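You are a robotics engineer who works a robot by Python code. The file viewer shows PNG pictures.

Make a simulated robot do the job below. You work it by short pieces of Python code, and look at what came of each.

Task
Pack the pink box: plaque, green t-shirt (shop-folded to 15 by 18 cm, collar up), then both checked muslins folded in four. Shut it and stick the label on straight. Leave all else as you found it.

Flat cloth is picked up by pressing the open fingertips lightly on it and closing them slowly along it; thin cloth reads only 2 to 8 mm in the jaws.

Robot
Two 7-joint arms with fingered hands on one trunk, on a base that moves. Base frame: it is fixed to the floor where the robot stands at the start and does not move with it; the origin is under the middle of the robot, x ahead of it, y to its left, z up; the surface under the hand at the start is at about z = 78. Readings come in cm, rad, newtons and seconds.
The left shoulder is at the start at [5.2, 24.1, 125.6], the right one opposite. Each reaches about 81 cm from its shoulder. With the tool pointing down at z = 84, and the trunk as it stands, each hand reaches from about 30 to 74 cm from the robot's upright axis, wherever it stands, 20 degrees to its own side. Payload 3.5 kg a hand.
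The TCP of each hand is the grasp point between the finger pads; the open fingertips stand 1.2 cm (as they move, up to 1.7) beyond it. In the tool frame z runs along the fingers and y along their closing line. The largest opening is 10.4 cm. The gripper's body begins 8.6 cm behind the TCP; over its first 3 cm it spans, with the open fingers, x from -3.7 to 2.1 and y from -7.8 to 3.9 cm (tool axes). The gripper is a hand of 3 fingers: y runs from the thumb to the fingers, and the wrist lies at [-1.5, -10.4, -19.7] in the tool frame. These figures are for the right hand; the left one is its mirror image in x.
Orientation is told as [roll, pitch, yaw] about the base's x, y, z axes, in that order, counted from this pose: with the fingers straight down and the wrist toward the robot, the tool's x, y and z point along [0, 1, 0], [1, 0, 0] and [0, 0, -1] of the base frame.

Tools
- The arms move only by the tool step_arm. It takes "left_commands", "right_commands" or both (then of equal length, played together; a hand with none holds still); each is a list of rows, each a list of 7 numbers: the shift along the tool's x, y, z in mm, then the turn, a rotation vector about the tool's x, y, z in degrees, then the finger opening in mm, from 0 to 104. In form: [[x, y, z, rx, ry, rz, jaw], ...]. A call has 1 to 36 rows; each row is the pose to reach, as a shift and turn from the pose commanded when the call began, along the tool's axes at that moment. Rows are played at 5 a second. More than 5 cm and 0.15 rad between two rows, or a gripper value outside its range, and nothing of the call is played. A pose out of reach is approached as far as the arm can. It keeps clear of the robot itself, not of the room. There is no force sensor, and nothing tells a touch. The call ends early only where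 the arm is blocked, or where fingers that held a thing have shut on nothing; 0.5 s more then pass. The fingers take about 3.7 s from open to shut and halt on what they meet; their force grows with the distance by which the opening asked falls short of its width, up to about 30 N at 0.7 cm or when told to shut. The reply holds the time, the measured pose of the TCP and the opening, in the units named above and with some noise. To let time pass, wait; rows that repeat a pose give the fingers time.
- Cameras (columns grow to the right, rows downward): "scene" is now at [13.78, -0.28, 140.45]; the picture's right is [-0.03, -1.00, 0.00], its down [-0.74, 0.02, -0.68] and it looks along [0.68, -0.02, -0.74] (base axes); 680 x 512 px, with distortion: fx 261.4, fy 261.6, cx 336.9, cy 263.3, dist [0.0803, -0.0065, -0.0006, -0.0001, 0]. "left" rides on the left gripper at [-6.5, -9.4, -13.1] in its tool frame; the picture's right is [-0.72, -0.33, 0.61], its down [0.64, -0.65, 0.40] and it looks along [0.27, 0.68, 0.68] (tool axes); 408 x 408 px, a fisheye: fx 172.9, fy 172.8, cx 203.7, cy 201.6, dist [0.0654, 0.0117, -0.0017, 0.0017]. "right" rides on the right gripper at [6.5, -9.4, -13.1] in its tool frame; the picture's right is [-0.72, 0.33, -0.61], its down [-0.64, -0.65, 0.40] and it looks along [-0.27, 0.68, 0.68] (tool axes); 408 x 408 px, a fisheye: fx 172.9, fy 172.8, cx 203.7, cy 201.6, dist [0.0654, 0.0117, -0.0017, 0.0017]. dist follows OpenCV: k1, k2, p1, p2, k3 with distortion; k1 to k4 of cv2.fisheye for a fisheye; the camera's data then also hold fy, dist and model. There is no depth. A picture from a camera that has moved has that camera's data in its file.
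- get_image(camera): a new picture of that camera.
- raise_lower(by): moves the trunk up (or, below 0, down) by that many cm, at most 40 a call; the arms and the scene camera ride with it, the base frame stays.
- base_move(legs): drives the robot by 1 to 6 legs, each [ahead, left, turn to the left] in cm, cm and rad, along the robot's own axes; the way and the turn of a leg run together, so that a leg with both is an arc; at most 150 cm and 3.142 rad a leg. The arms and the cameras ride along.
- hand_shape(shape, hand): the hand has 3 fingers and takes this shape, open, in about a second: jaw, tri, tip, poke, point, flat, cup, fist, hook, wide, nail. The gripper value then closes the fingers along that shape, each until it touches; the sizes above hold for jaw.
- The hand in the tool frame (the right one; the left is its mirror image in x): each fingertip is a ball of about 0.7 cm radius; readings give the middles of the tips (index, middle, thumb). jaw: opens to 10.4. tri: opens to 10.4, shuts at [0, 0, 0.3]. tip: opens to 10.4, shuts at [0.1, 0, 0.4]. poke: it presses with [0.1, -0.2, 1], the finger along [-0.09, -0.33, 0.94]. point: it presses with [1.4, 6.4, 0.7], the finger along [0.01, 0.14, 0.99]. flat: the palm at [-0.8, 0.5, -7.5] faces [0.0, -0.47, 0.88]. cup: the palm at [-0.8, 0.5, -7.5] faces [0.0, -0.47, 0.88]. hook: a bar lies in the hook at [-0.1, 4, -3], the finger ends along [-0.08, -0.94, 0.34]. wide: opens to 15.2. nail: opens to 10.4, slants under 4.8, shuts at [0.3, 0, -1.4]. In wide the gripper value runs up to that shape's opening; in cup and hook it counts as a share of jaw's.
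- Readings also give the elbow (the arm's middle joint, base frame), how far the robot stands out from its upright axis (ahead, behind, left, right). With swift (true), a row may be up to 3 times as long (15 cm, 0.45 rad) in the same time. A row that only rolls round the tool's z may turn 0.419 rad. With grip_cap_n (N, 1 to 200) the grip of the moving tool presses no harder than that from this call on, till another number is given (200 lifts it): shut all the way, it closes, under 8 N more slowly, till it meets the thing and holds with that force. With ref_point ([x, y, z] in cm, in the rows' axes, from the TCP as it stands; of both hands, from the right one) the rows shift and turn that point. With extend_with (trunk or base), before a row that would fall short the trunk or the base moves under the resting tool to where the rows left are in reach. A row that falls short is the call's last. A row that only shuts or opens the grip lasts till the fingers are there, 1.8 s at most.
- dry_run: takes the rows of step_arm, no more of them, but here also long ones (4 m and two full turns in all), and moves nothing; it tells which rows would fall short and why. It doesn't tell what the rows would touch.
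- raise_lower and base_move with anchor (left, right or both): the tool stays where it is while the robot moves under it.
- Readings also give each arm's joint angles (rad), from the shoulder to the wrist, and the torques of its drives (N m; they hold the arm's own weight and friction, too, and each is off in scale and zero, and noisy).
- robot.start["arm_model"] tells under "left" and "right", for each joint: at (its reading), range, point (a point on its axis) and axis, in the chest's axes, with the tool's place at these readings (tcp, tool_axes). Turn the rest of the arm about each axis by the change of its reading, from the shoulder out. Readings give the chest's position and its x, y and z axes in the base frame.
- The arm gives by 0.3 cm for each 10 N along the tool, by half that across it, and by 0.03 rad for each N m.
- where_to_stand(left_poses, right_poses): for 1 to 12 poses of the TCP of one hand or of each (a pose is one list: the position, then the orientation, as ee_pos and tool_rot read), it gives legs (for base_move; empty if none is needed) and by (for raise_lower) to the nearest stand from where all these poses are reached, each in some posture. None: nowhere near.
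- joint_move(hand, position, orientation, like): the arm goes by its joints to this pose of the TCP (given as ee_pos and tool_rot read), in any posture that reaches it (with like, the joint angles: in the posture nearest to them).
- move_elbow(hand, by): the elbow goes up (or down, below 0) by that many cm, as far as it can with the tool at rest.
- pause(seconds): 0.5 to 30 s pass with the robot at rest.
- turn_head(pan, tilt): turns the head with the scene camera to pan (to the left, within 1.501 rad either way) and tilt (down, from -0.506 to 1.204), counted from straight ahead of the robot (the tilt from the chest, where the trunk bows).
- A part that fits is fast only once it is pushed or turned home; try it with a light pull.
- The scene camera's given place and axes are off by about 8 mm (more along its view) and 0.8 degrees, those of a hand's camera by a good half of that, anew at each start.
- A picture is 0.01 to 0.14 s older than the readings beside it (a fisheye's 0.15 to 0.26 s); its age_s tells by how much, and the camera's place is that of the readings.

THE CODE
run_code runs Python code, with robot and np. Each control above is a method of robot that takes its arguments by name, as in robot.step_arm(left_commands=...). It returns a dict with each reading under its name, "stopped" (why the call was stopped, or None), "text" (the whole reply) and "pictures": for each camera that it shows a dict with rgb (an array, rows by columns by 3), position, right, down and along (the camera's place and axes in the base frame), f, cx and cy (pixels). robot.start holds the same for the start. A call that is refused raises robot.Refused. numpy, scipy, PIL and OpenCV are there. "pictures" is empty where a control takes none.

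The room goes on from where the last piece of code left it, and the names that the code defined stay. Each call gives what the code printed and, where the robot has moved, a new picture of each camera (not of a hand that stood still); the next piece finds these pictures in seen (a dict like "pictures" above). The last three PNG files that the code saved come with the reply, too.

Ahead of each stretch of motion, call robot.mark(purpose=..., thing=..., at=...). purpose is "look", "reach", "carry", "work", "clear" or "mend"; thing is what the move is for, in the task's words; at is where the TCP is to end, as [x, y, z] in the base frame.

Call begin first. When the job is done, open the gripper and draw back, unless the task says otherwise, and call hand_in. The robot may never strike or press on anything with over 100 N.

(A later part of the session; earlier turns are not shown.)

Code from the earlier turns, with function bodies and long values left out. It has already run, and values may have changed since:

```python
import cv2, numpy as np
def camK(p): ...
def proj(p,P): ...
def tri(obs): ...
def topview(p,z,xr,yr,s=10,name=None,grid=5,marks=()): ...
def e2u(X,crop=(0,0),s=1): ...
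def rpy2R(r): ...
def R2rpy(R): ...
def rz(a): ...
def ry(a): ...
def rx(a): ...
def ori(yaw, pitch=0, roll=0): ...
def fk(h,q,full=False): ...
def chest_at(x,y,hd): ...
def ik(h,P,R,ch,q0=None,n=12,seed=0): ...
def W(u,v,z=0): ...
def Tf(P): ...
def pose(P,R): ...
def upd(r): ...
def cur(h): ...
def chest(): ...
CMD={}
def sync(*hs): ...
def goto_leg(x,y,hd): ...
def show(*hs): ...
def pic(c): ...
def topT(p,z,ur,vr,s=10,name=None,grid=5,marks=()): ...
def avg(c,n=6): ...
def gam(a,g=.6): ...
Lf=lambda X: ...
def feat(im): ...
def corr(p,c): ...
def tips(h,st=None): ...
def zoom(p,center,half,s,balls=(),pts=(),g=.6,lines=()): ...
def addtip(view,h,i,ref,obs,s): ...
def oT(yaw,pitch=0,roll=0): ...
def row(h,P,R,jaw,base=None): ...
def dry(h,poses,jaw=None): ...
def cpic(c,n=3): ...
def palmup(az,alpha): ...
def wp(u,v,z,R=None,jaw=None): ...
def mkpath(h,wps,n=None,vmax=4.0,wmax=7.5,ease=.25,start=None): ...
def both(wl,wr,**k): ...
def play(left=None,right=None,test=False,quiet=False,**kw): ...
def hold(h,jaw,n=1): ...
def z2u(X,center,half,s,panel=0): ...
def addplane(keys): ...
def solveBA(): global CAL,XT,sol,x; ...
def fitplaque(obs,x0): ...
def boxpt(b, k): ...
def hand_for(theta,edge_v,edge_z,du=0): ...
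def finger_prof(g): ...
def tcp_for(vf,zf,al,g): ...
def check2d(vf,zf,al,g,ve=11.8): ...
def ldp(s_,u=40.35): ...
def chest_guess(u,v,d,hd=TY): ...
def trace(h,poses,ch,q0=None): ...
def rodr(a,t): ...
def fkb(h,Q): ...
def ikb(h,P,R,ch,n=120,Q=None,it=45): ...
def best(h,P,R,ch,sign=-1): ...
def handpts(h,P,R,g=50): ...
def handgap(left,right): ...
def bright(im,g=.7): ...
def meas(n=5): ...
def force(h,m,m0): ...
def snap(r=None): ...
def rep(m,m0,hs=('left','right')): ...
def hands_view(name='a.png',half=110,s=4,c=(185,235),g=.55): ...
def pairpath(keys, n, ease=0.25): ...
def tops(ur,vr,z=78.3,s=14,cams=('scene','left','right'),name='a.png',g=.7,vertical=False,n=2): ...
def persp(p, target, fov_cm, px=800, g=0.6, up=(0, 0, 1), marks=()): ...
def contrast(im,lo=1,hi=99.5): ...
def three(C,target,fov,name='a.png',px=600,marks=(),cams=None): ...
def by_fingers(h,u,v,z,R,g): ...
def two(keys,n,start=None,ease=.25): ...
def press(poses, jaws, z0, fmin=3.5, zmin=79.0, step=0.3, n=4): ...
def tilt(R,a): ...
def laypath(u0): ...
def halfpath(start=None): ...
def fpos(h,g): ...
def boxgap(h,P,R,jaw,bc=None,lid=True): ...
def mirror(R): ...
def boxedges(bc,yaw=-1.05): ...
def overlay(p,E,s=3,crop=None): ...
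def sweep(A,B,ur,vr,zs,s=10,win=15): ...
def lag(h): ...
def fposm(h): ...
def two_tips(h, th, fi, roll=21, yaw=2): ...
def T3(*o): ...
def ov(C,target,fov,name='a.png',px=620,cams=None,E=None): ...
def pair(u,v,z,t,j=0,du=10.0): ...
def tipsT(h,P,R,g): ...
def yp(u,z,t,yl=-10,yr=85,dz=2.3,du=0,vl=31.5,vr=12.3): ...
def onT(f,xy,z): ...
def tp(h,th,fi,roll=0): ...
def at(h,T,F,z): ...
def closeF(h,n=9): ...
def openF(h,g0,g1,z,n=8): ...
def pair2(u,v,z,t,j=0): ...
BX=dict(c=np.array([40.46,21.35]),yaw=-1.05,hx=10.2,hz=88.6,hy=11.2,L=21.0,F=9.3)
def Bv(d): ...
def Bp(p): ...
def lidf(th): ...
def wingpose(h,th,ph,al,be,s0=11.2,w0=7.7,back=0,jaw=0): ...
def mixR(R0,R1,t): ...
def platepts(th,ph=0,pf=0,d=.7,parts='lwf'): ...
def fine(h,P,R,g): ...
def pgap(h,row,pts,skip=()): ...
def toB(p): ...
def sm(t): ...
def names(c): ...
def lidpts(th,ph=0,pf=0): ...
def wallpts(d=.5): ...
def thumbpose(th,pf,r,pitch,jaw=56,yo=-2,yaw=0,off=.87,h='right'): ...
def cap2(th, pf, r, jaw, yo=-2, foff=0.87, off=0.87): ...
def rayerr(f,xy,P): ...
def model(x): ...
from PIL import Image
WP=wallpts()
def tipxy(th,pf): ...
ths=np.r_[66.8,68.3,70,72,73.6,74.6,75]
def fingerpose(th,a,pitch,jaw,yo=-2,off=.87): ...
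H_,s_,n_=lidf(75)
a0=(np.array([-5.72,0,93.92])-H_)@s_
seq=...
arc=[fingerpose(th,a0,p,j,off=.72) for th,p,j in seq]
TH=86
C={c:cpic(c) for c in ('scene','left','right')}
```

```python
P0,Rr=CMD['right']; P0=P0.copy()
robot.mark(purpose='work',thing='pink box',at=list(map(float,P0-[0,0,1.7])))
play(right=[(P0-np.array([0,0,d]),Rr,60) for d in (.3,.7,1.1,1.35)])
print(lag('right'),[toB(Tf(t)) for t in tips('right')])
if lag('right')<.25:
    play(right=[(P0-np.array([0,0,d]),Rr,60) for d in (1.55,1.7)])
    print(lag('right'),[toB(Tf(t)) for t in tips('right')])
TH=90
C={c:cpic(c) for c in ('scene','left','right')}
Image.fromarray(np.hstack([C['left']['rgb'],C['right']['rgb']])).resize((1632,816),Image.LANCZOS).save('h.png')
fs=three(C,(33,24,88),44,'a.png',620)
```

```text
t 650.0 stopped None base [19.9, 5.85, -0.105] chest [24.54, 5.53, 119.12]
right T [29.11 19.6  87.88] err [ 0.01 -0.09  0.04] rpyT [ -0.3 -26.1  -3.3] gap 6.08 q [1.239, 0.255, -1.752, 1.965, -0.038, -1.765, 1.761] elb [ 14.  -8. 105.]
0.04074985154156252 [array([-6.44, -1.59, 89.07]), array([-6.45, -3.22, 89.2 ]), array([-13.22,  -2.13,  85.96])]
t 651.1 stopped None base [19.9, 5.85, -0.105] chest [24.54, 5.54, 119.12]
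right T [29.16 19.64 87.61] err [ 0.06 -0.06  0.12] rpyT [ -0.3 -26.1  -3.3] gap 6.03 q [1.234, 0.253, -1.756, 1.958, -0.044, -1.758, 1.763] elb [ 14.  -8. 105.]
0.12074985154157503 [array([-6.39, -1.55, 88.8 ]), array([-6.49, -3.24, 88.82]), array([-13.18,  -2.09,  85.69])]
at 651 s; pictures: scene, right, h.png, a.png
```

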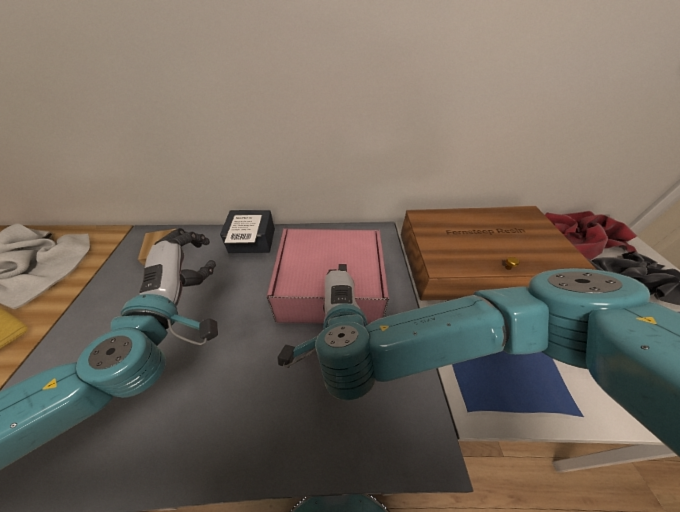

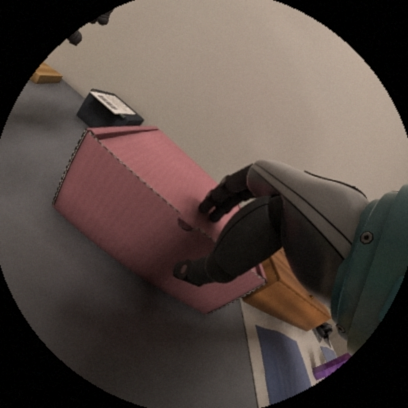

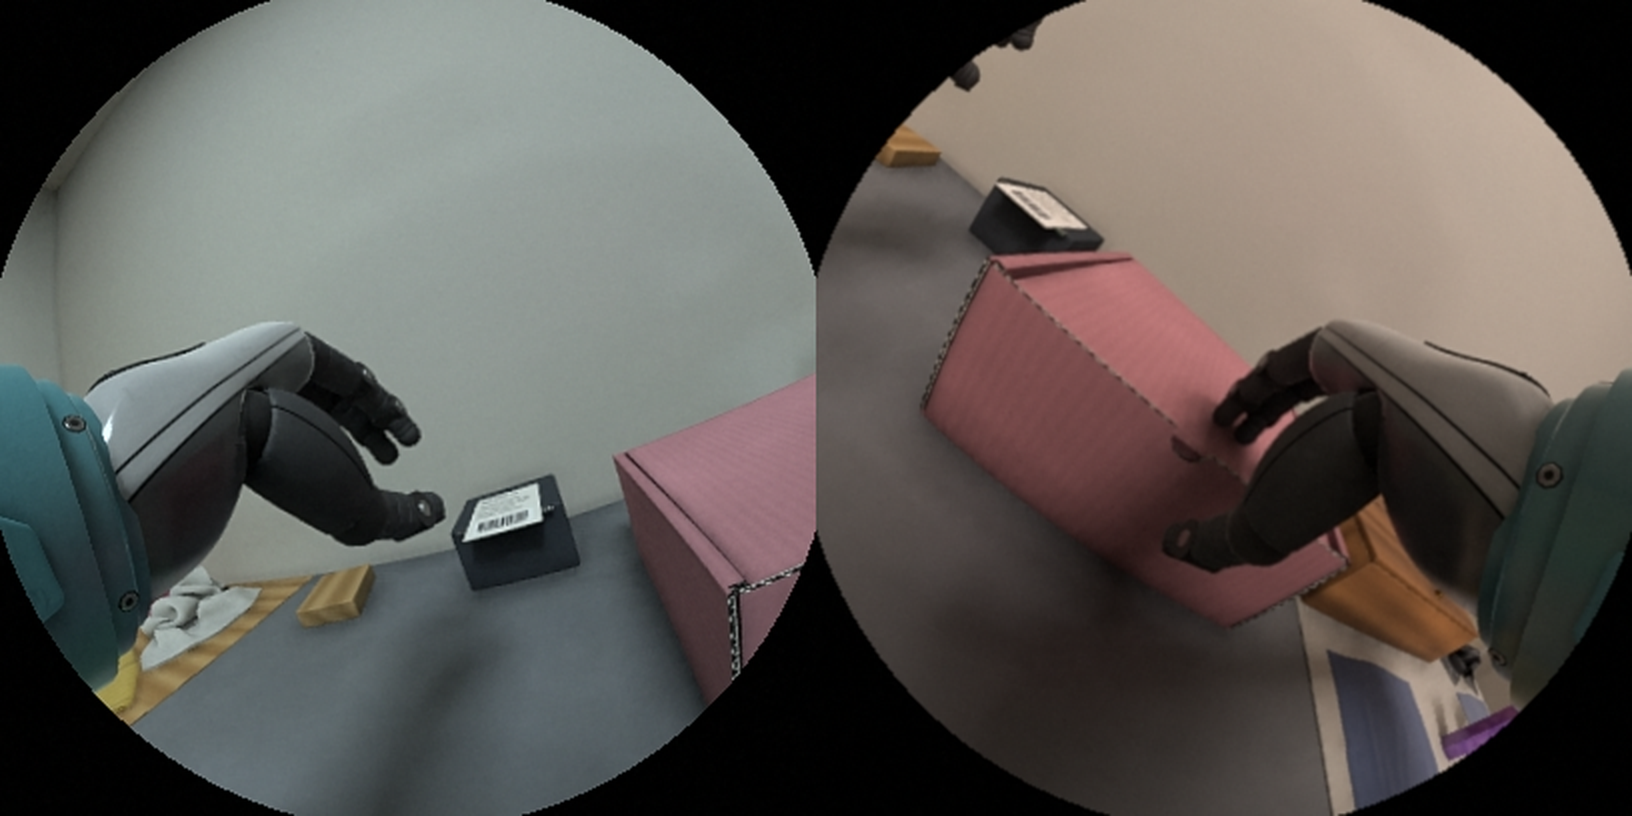

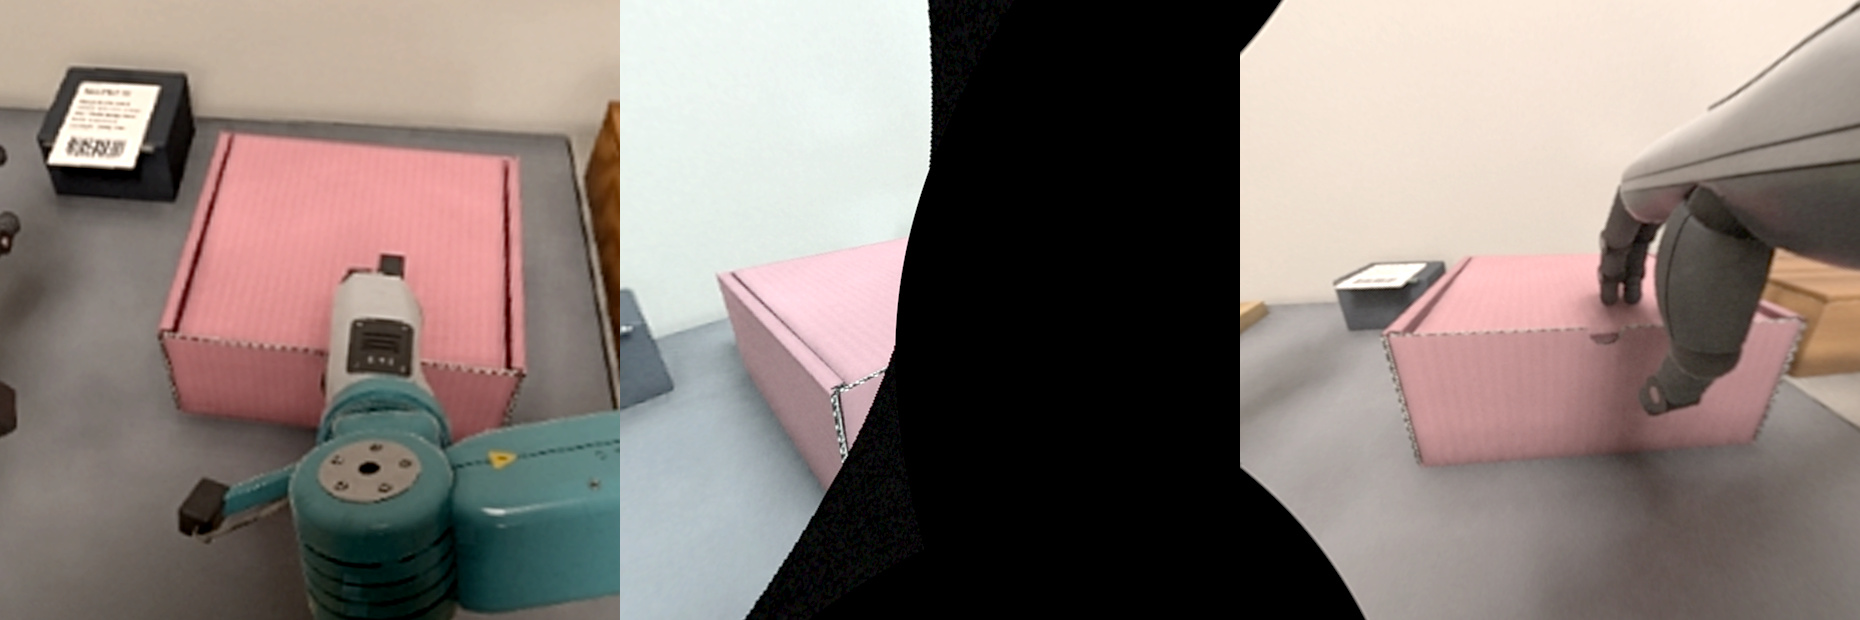

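```python
C={c:cpic(c,6) for c in ('scene','left','right')}
LZ=85.6
fs=three(C,(54,44.4,84.5),16,'a.png',620,marks=[(49.7,48.25,LZ),(49.5,40.5,LZ),(61.2,48.3,LZ),(61.2,40.5,LZ)])
fl=three(C,(53,44.4,84.5),17,'b.png',1100,cams=['left'])
print({c:Tf(np.array(C[c]['position'])).round(1) for c in C})
```

```text
{'scene': array([ -2. ,  21.6, 132.7]), 'left': array([19.2, 38.6, 97.6]), 'right': array([15.6, 26.6, 95.3])}
at 651 s; pictures: a.png, b.png
```

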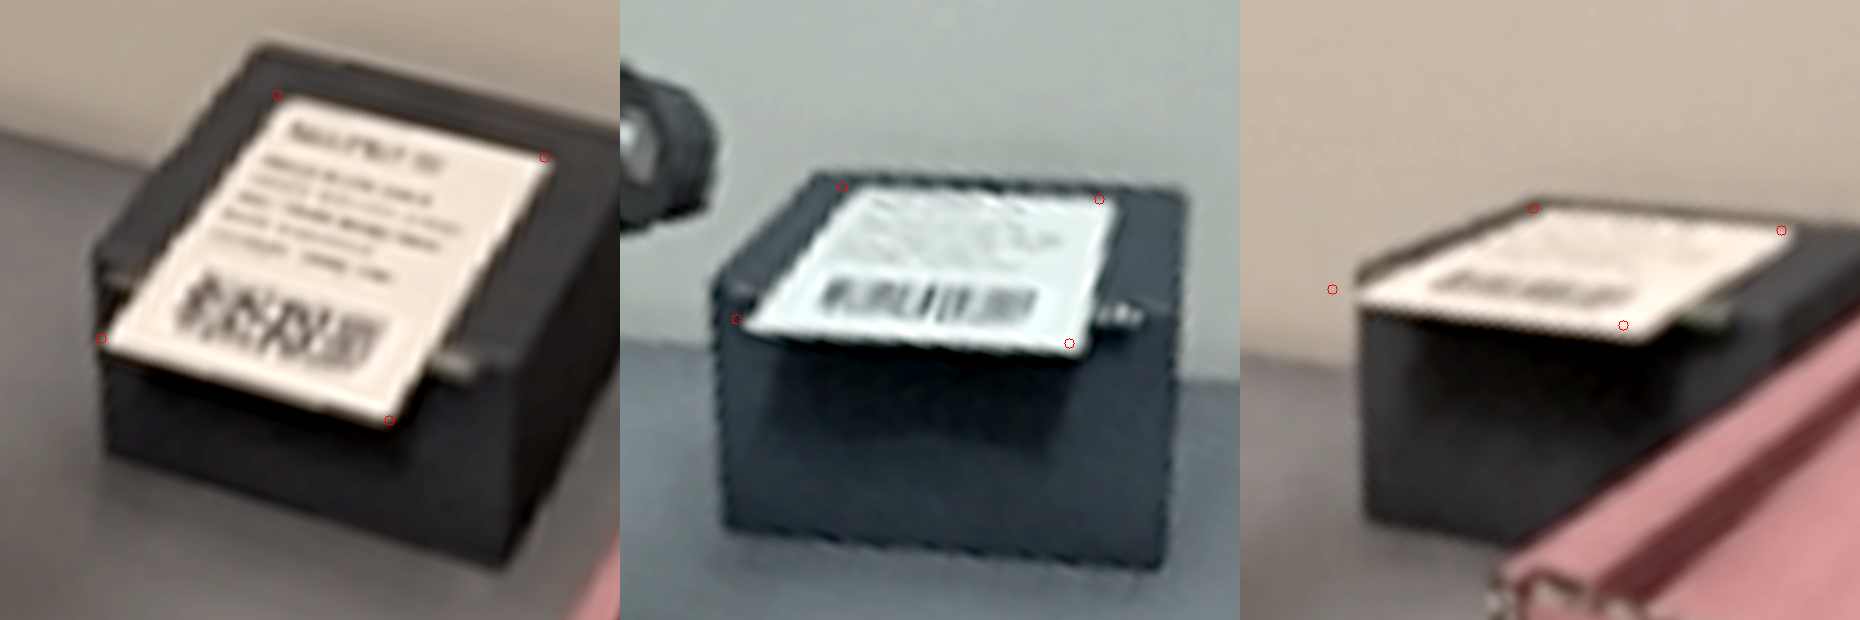

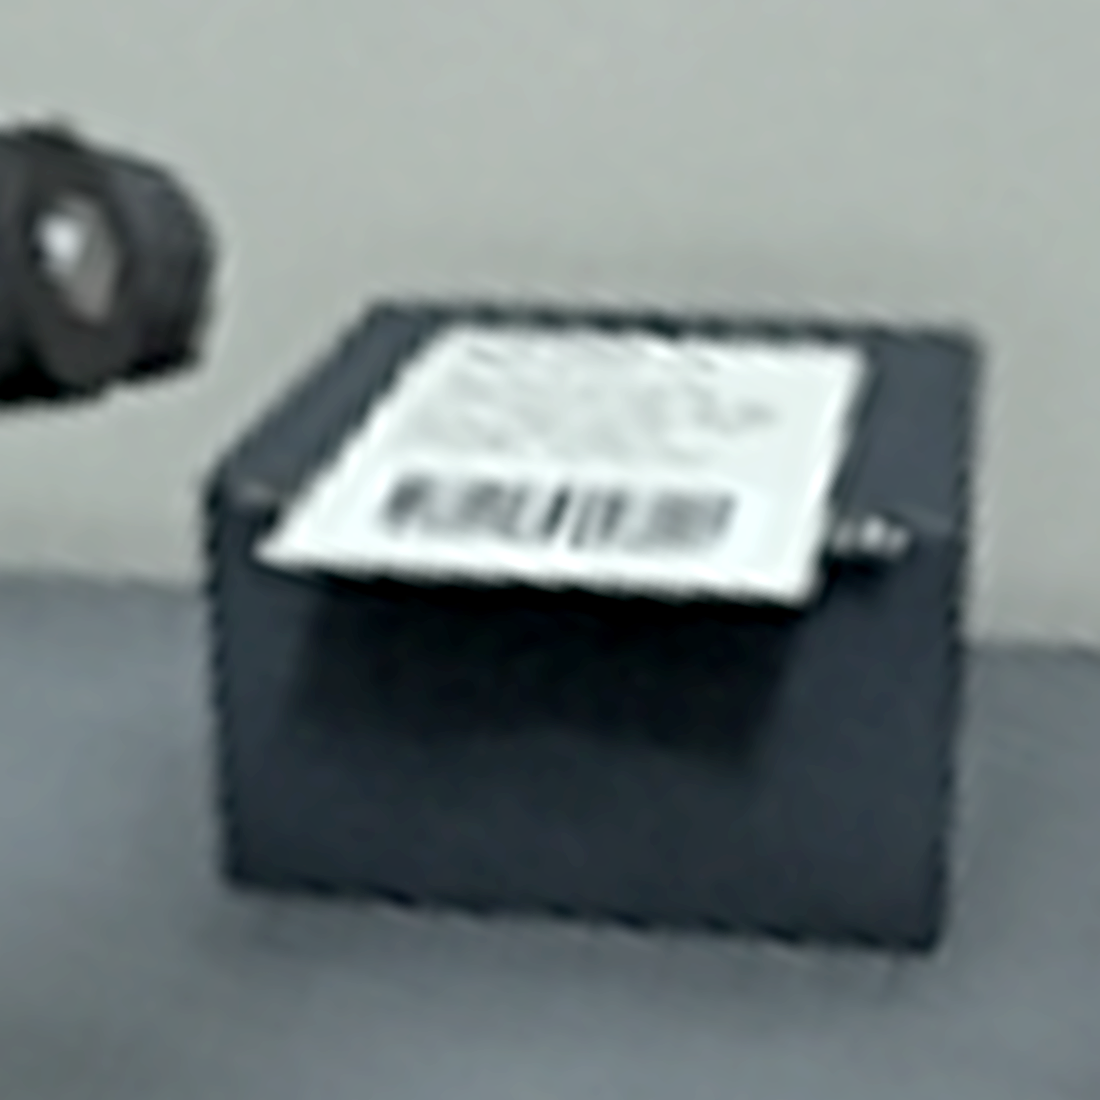

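```python
pk={'FL':((102,342),(743-620,325),(1355-1240,298)),'FR':((385,427),(1083-620,355),(1642-1240,341)),'BL':((286,96),(852-620,187),(1543-1240,211)),'BR':((552,161),(1115-620,200),(1797-1240,235))}
LC={}
for k,(a,b,c) in pk.items():
    LC[k]=T3(fs[0](a),fs[1](b),fs[2](c)); print(k,LC[k], T3(fs[0](a),fs[1](b)))
print('disp BL',T3(fs[0]((105,457)),fs[1]((726-620,526)),fs[2]((1366-1240,520))),'BR',T3(fs[0]((503,570)),fs[1]((1160-620,570))))
print('bar R',T3(fs[0]((472,370)),fs[1]((1140-620,317))))
print(onT(fs[0],(105,457),78),onT(fs[0],(503,570),78),onT(fs[1],(726-620,526),78),onT(fs[1],(1160-620,570),78))
for yaw in (0,-10):
  for p in (45,55,60,65):
    R=oT(yaw,p,0); P=W(50.8,44.2,85.4); a,rr=fine('left',P,R,0); q=Tf(a)
    print(yaw,p,'tab',round((a[:,2]-rr).min()-78,1),(a[:,2]-rr).argmin(),'cam',q[-2].round(1),'wrist',q[-3].round(1),'wall',pgap('left',(P,R,20),WP),'m',np.round(best('left',P,R,chest())[0],2))
```

```text
FL (array([50.17, 48.2 , 85.24]), array([0.26, 0.04, 0.27])) (array([49.65, 48.14, 85.51]), array([0.07, 0.07]))
FR (array([49.57, 40.29, 85.29]), array([0.32, 0.11, 0.22])) (array([49.09, 40.31, 85.59]), array([0.18, 0.18]))
BL (array([61.36, 48.05, 85.54]), array([0.04, 0.05, 0.04])) (array([61.2 , 48.01, 85.64]), array([0.03, 0.03]))
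BR (array([61.14, 40.09, 85.57]), array([0.17, 0.08, 0.12])) (array([60.84, 40.09, 85.75]), array([0.1, 0.1]))
disp BL (array([53.65, 50.11, 77.86]), array([0.24, 0.04, 0.19])) BR (array([52.77, 38.3 , 78.3 ]), array([0.21, 0.21]))
bar R (array([52.03, 39.15, 85.46]), array([0.18, 0.18]))
[53.4 50.2 78. ] [53.3 38.6 78. ] [53.4 50.  78. ] [53.  38.1 78. ]
0 45 tab 6.0 10 cam [34.9 37.7 88. ] wrist [29.5 45.7 92. ] wall (1.5, 19) m 1.02
0 55 tab 4.7 18 cam [34.7 37.7 85.2] wrist [28.7 45.7 88.2] wall (1.6, 19) m 0.91
0 60 tab 2.7 18 cam [34.8 37.7 83.8] wrist [28.5 45.7 86.2] wall (1.5, 19) m 0.73
0 65 tab 0.8 18 cam [35.  37.7 82.4] wrist [28.6 45.7 84.3] wall (1.5, 19) m 0.54
-10 45 tab 6.0 10 cam [34.  40.6 88. ] wrist [30.1 49.4 92. ] wall (4.3, 19) m 1.05
-10 55 tab 4.7 18 cam [33.8 40.6 85.2] wrist [29.3 49.5 88.2] wall (4.4, 19) m 0.57
-10 60 tab 2.7 18 cam [33.9 40.6 83.8] wrist [29.1 49.5 86.2] wall (4.3, 19) m 0.46
-10 65 tab 0.8 18 cam [34.1 40.6 82.4] wrist [29.1 49.5 84.3] wall (4.3, 19) m 0.42
at 651 s; pictures: none, as the robot has not moved
```

```python
Rlab=oT(-3,60,0); Rpr=oT(55,8,0)
PR,RR=CMD['right']; TR=Tf(PR)
wr=[wp(TR[0]-.2,TR[1],90.8,RR,58),wp(31,17.5,95.5,mixR(RR,Rpr,.25),45),wp(38,13,98.5,mixR(RR,Rpr,.75),20),wp(43,11.5,97.5,Rpr,4)]
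wl=[wp(41,44.8,90.5,mixR(CMD['left'][1],Rlab,.7),30),wp(44.3,44.3,86.8,Rlab,30),wp(46.3,44.2,85.8,Rlab,30)]
D=both(wl,wr,n=18)
print(handgap(D['left'],D['right']))
print([pgap('left',r,WP)[0] for r in D['left']]); print([pgap('right',r,WP)[0] for r in D['right']])
play(**D,test=True)
# the later placing poses
for p in (60,70,75):
    R=oT(BX['yaw'],p,0); P=Bp((-4.3,0,91.9)); print(p,np.round(best('left',P,R,chest())[0],2),pgap('left',(P,R,0),WP))
Pp=Bp((4.3,0,89.8)); print(np.round(best('right',Pp,Rpr,chest())[0],2),handgap([(Bp((-4.3,0,91.9)),oT(BX['yaw'],70,0),0)],[(Pp,Rpr,0)]))
```

```text
[ 8.1  8.1  8.3  9.7 12.4 15.4 18.1 20.7 22.1 23.2 24.4 25.5 26.5 27.4 27.7 27.8 27.8 27.8]
[10.9, 10.8, 10.7, 9.9, 8.8, 7.6, 6.5, 5.5, 4.6, 3.9, 3.4, 3.0, 2.6, 2.4, 2.1, 2.1, 2.1, 2.1]
[1.9, 2.0, 1.9, 2.3, 3.3, 4.5, 5.5, 6.6, 7.7, 8.7, 8.9, 9.1, 9.1, 8.9, 8.7, 8.4, 8.2, 8.2]
18 rows: every row is in reach
60 0.65 (2.0, 13)
70 0.62 (1.0, 13)
75 0.63 (0.5, 13)
0.69 [3.4]
at 651 s; pictures: scene
```

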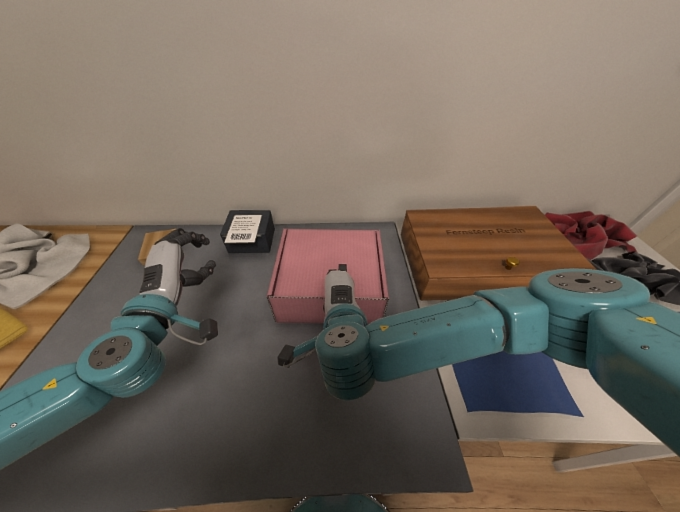

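```python
Rpr=oT(68,8,0)
wr=[wp(TR[0]-.2,TR[1],90.8,RR,58),wp(31,17.5,95.5,mixR(RR,Rpr,.25),45),wp(38,13,98.5,mixR(RR,Rpr,.75),20),wp(43,11.5,97.5,Rpr,4)]
D=both(wl,wr,n=19); play(**D,test=True)
print(np.round(best('right',Pp,Rpr,chest())[0],2),handgap([(Bp((-4.3,0,91.9)),oT(BX['yaw'],70,0),0)],[(Pp,Rpr,0)]))
robot.mark(purpose='reach',thing='label',at=list(map(float,D['left'][-1][0])))
play(**D)
C={c:cpic(c,5) for c in ('scene','left','right')}
Image.fromarray(np.hstack([C['left']['rgb'],C['right']['rgb']])).resize((1632,816),Image.LANCZOS).save('h.png')
fs=three(C,(52,44.4,85),18,'a.png',620,marks=[(49.7,48.2,85.45),(49.5,40.3,85.45),(61.2,48.05,85.55),(61.1,40.1,85.55)]+[Tf(t) for t in tips('left')])
fb=three(C,(39,21,87),40,'b.png',900,cams=['scene','right'])
```

```text
19 rows: every row is in reach
0.62 [5.2]
t 655.4 stopped None base [19.9, 5.85, -0.105] chest [24.6, 5.53, 119.01]
left T [46.3  44.36 85.75] err [ 0.    0.16 -0.05] rpyT [  0.  -59.8  -3.1] gap 2.88 q [0.618, 0.621, -0.951, 1.386, -1.382, -0.684, 2.211] elb [ 2. 60. 96.]
right T [43.03 11.49 97.57] err [ 0.03 -0.01  0.07] rpyT [ 0.2 -8.1 67.8] gap 0.58 q [1.639, 0.499, -1.548, 1.138, 2.019, -0.894, -0.74] elb [ 15. -15. 117.]
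at 655 s; pictures: scene, right, left, h.png, a.png, b.png
```

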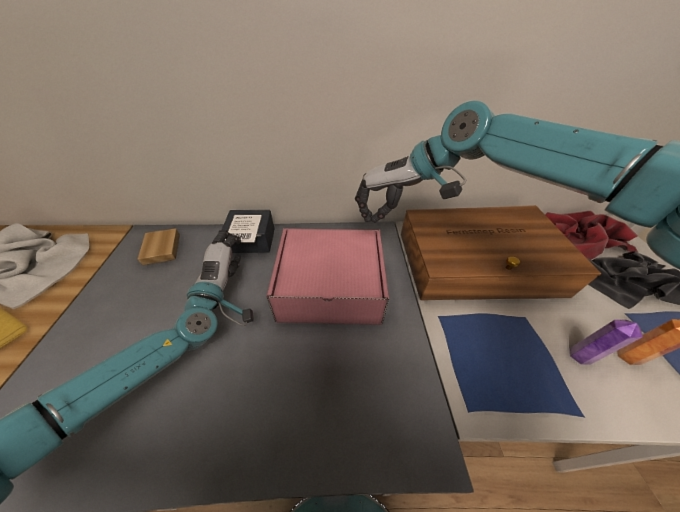

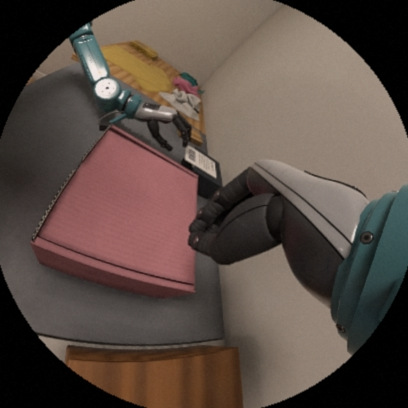

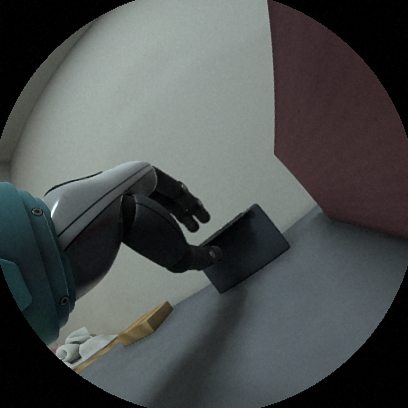

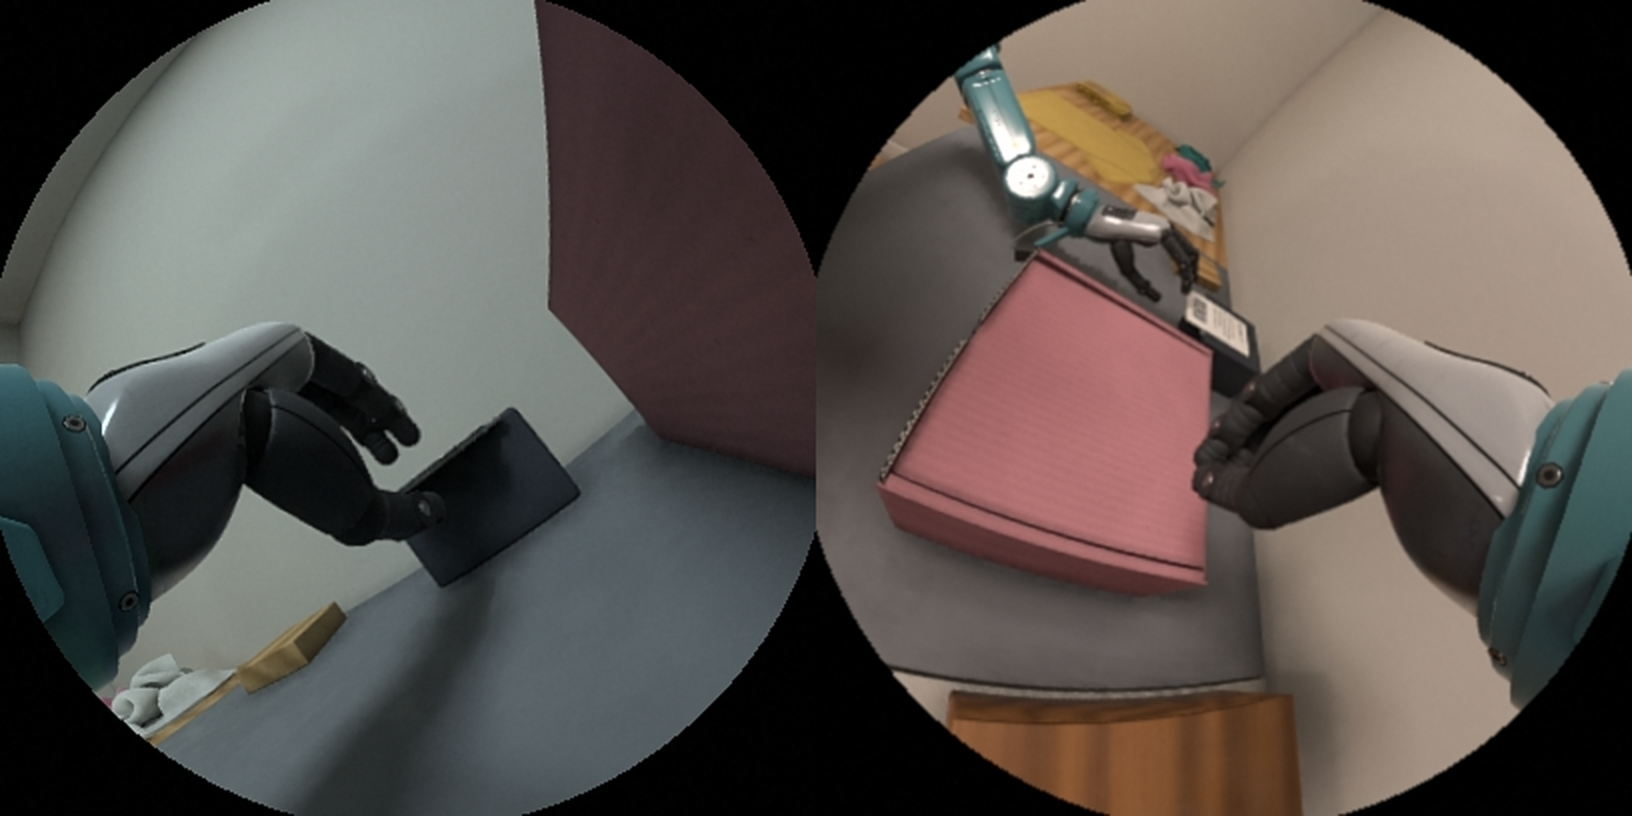

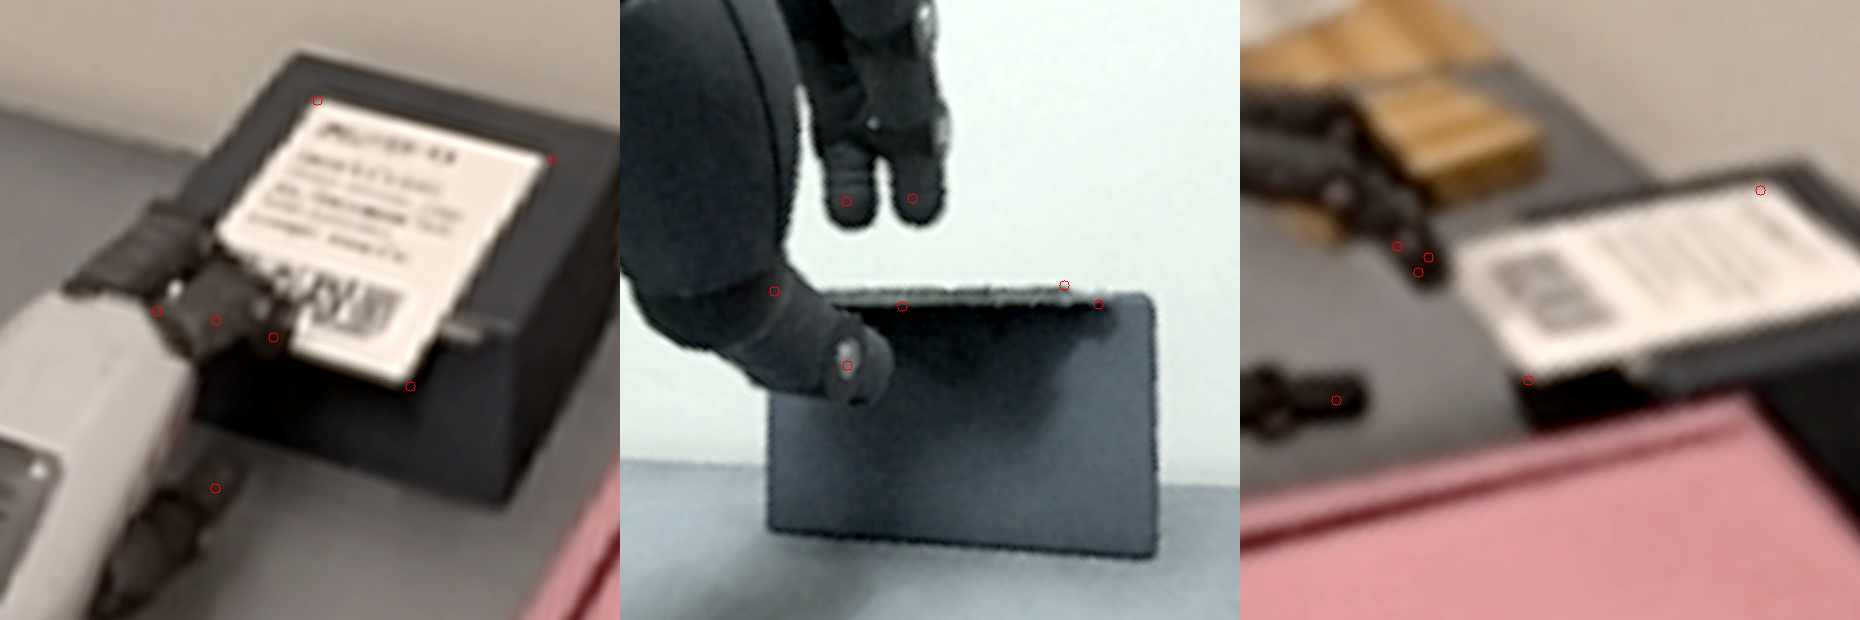

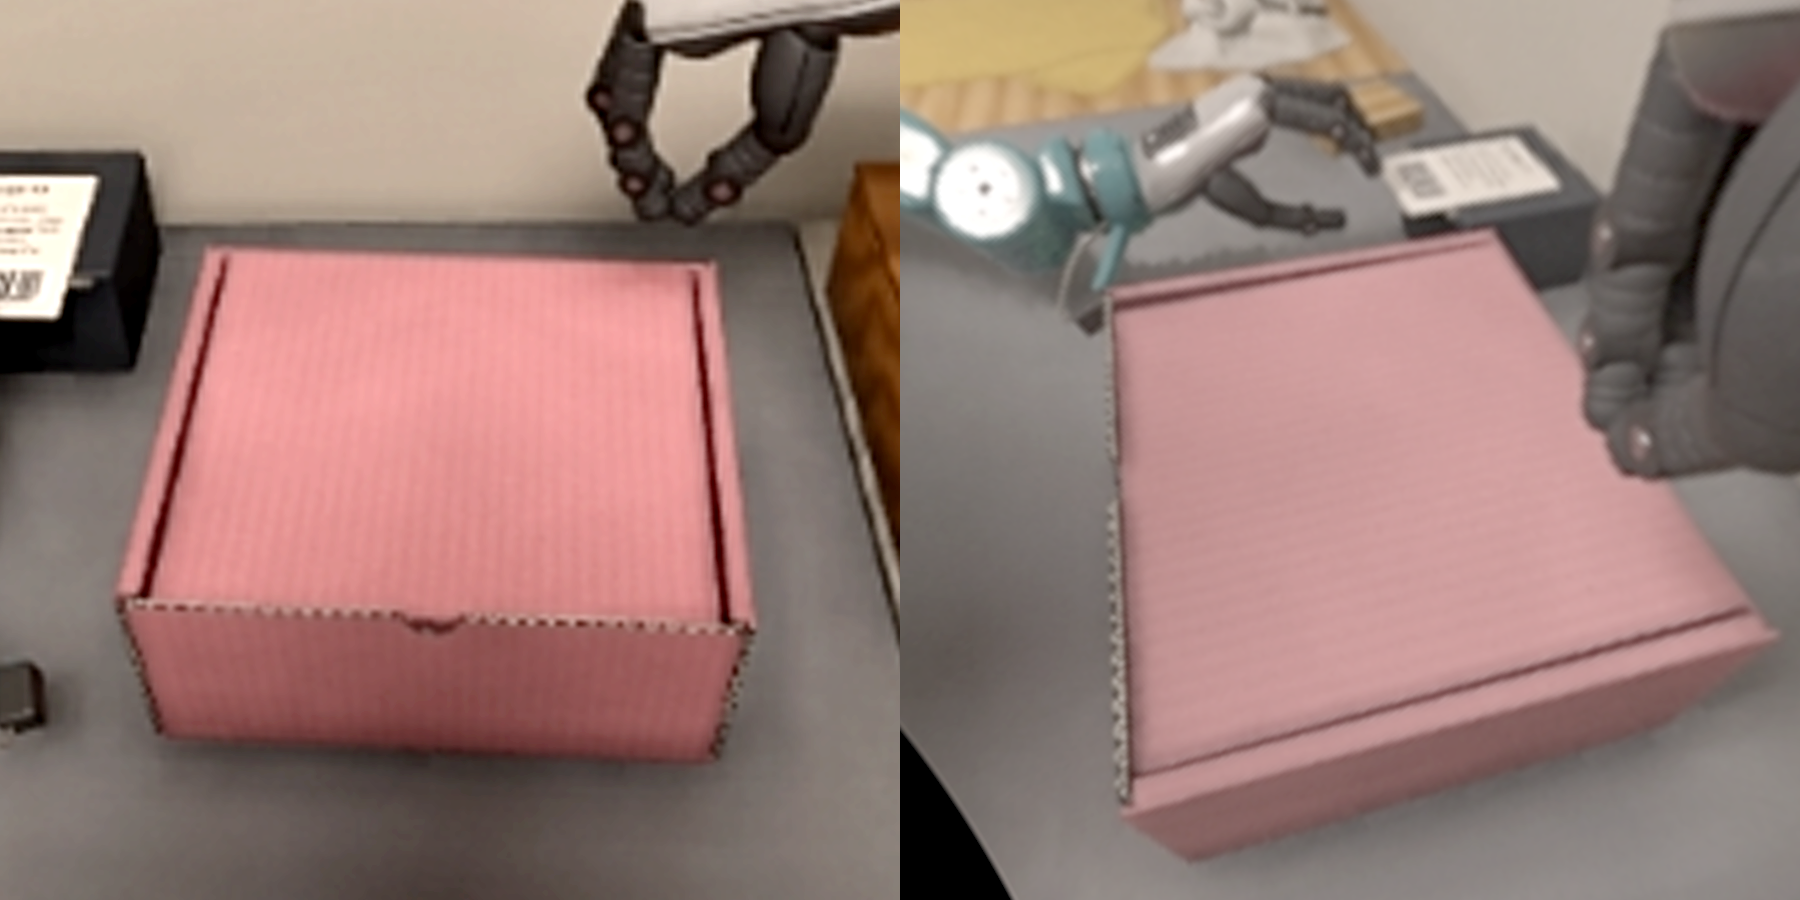

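```python
C_box=C
pl=mkpath('left',[wp(51.0,44.1,85.6,Rlab,22)],n=6)
pl+=[(pl[-1][0],Rlab,j) for j in (14,7,0,0)]
robot.mark(purpose='reach',thing='label',at=list(map(float,pl[-1][0])))
play(left=pl,grip_cap_n=8)
C={c:cpic(c,5) for c in ('scene','left','right')}
fs=three(C,(52,44.4,85),18,'a.png',620,marks=[Tf(t) for t in tips('left')])
print([Tf(t).round(2) for t in tips('left')])
```

```text
t 659.2 stopped None base [19.9, 5.85, -0.105] chest [24.56, 5.52, 119.02]
left T [51.09 44.25 85.76] err [0.09 0.15 0.16] rpyT [  0.  -60.3  -3. ] gap 0.22 q [0.752, 0.51, -0.983, 1.127, -1.499, -0.628, 2.375] elb [ 5. 57. 97.]
[array([51.82, 43.57, 86.19]), array([51.89, 45.33, 86.18]), array([50.97, 44.27, 85.07])]
at 659 s; pictures: scene, left, a.png
```

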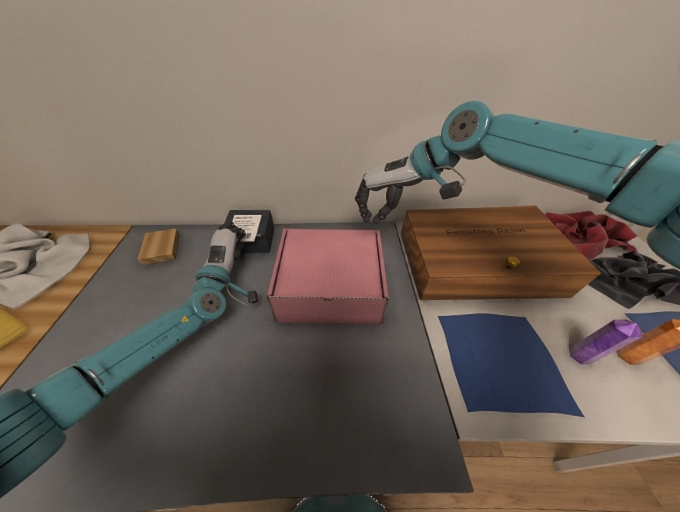

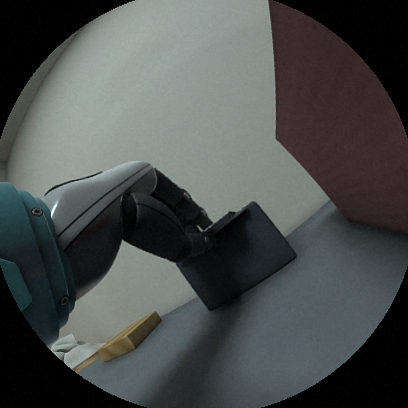

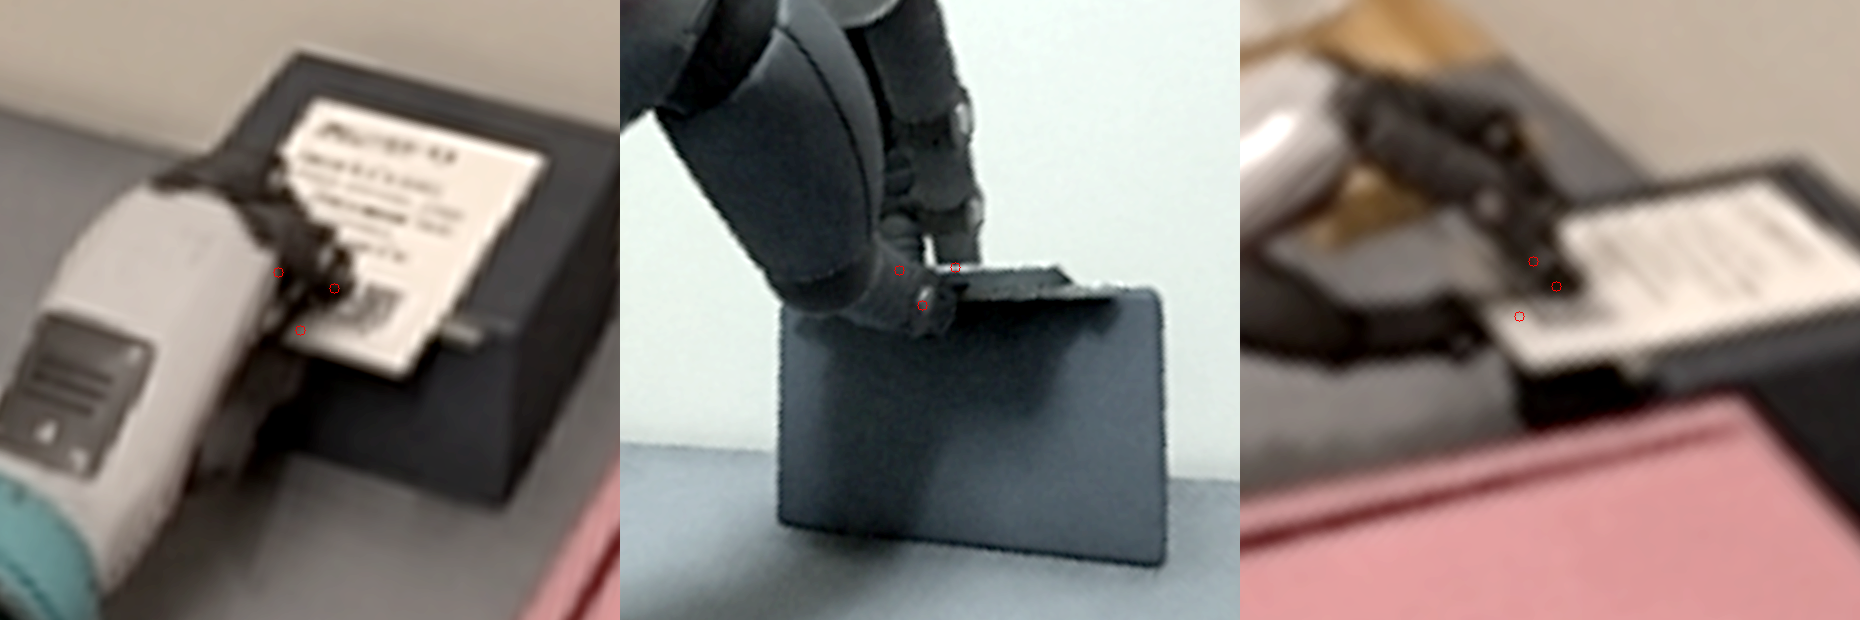

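```python
pl=mkpath('left',[wp(51.2,44.1,87.2,Rlab,0),wp(51.8,44.1,89.2,Rlab,0)],n=7)
robot.mark(purpose='work',thing='label',at=list(map(float,pl[-1][0])))
play(left=pl)
C={c:cpic(c,5) for c in ('scene','left','right')}
fs=three(C,(54,44.4,86),20,'a.png',620,marks=[(61.2,48.05,85.55),(61.1,40.1,85.55),(53.3,38.4,78)])
```

```text
t 661.1 stopped None base [19.9, 5.85, -0.105] chest [24.59, 5.53, 119.01]
left T [51.83 44.27 89.15] err [ 0.03  0.17 -0.05] rpyT [  0. -60.  -3.] gap 0.07 q [0.761, 0.541, -0.92, 1.237, -1.351, -0.567, 2.196] elb [ 5. 58. 98.]
at 661 s; pictures: scene, left, a.png
```

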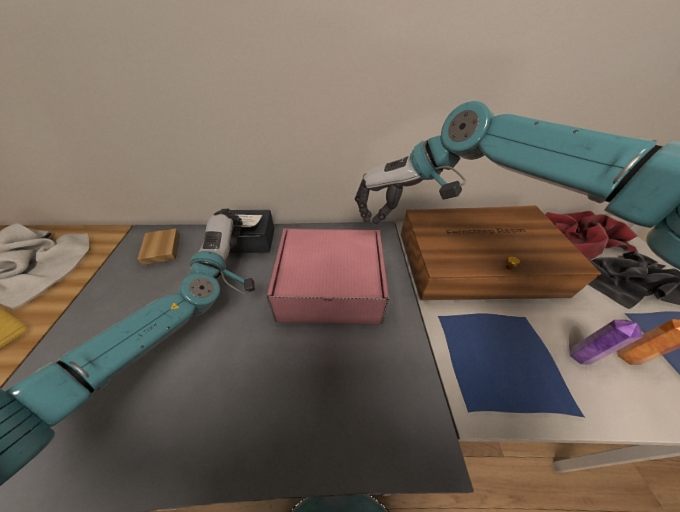

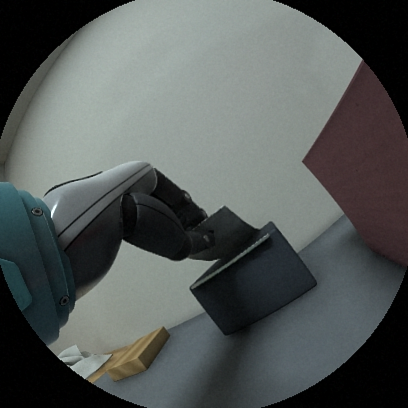

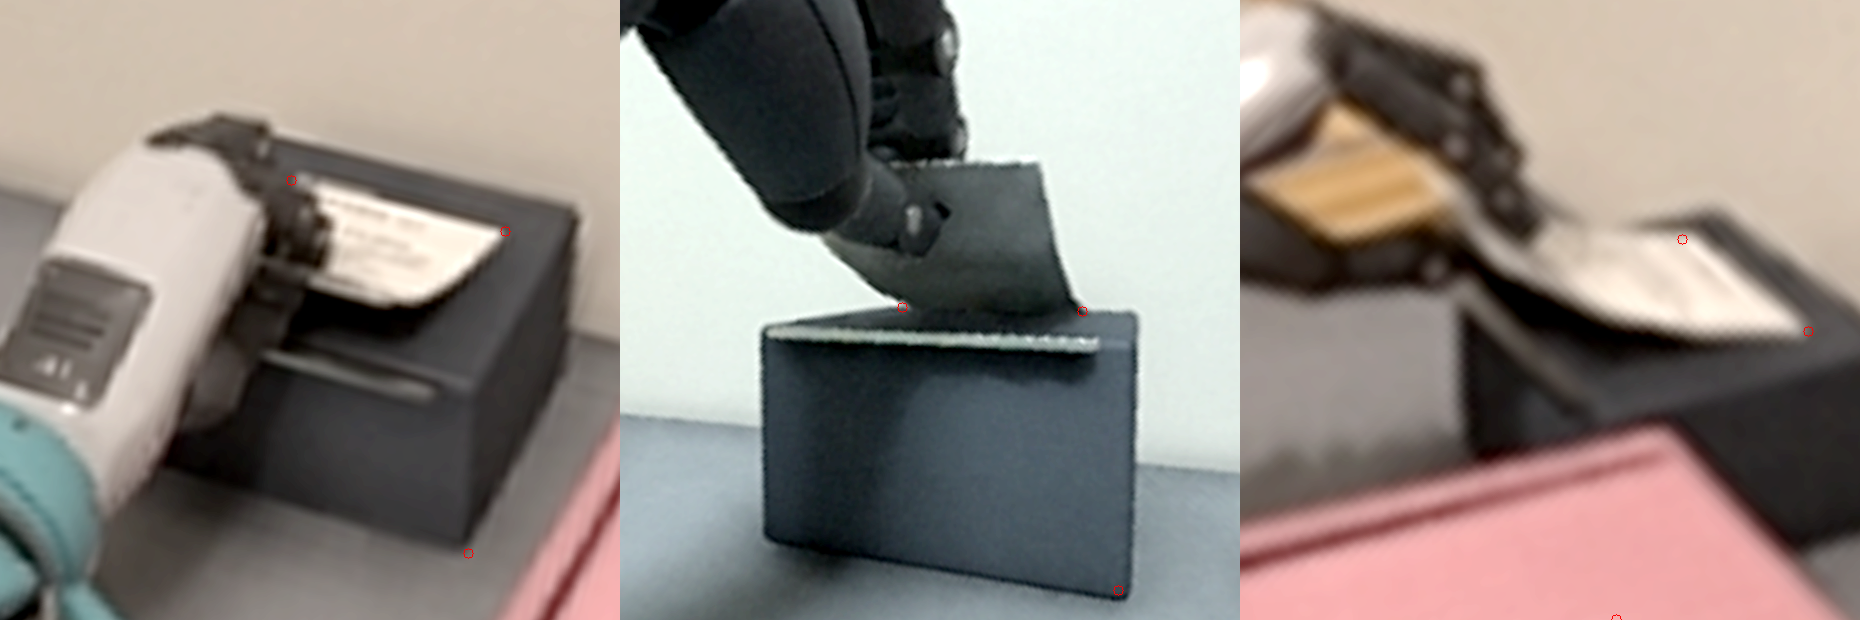

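```python
pl=mkpath('left',[wp(52.9,44.1,91.5,Rlab,0),wp(53.6,44.0,94.5,Rlab,0),wp(53.3,43.6,98,Rlab,0)],n=10)
robot.mark(purpose='work',thing='label',at=list(map(float,pl[-1][0])))
play(left=pl)
C={c:cpic(c,5) for c in ('scene','left','right')}
fs=three(C,(56,44,92),24,'a.png',620,marks=[(61.2,48.05,85.55),(61.1,40.1,85.55),(53.3,38.4,78)])
```

```text
t 663.4 stopped None base [19.9, 5.85, -0.105] chest [24.54, 5.54, 119.19]
left T [53.34 43.73 97.95] err [ 0.04  0.13 -0.05] rpyT [ -0.  -59.9  -3. ] gap 0.07 q [0.871, 0.609, -0.901, 1.428, -0.902, -0.557, 1.78] elb [  7.  60. 101.]
at 663 s; pictures: scene, left, a.png
```

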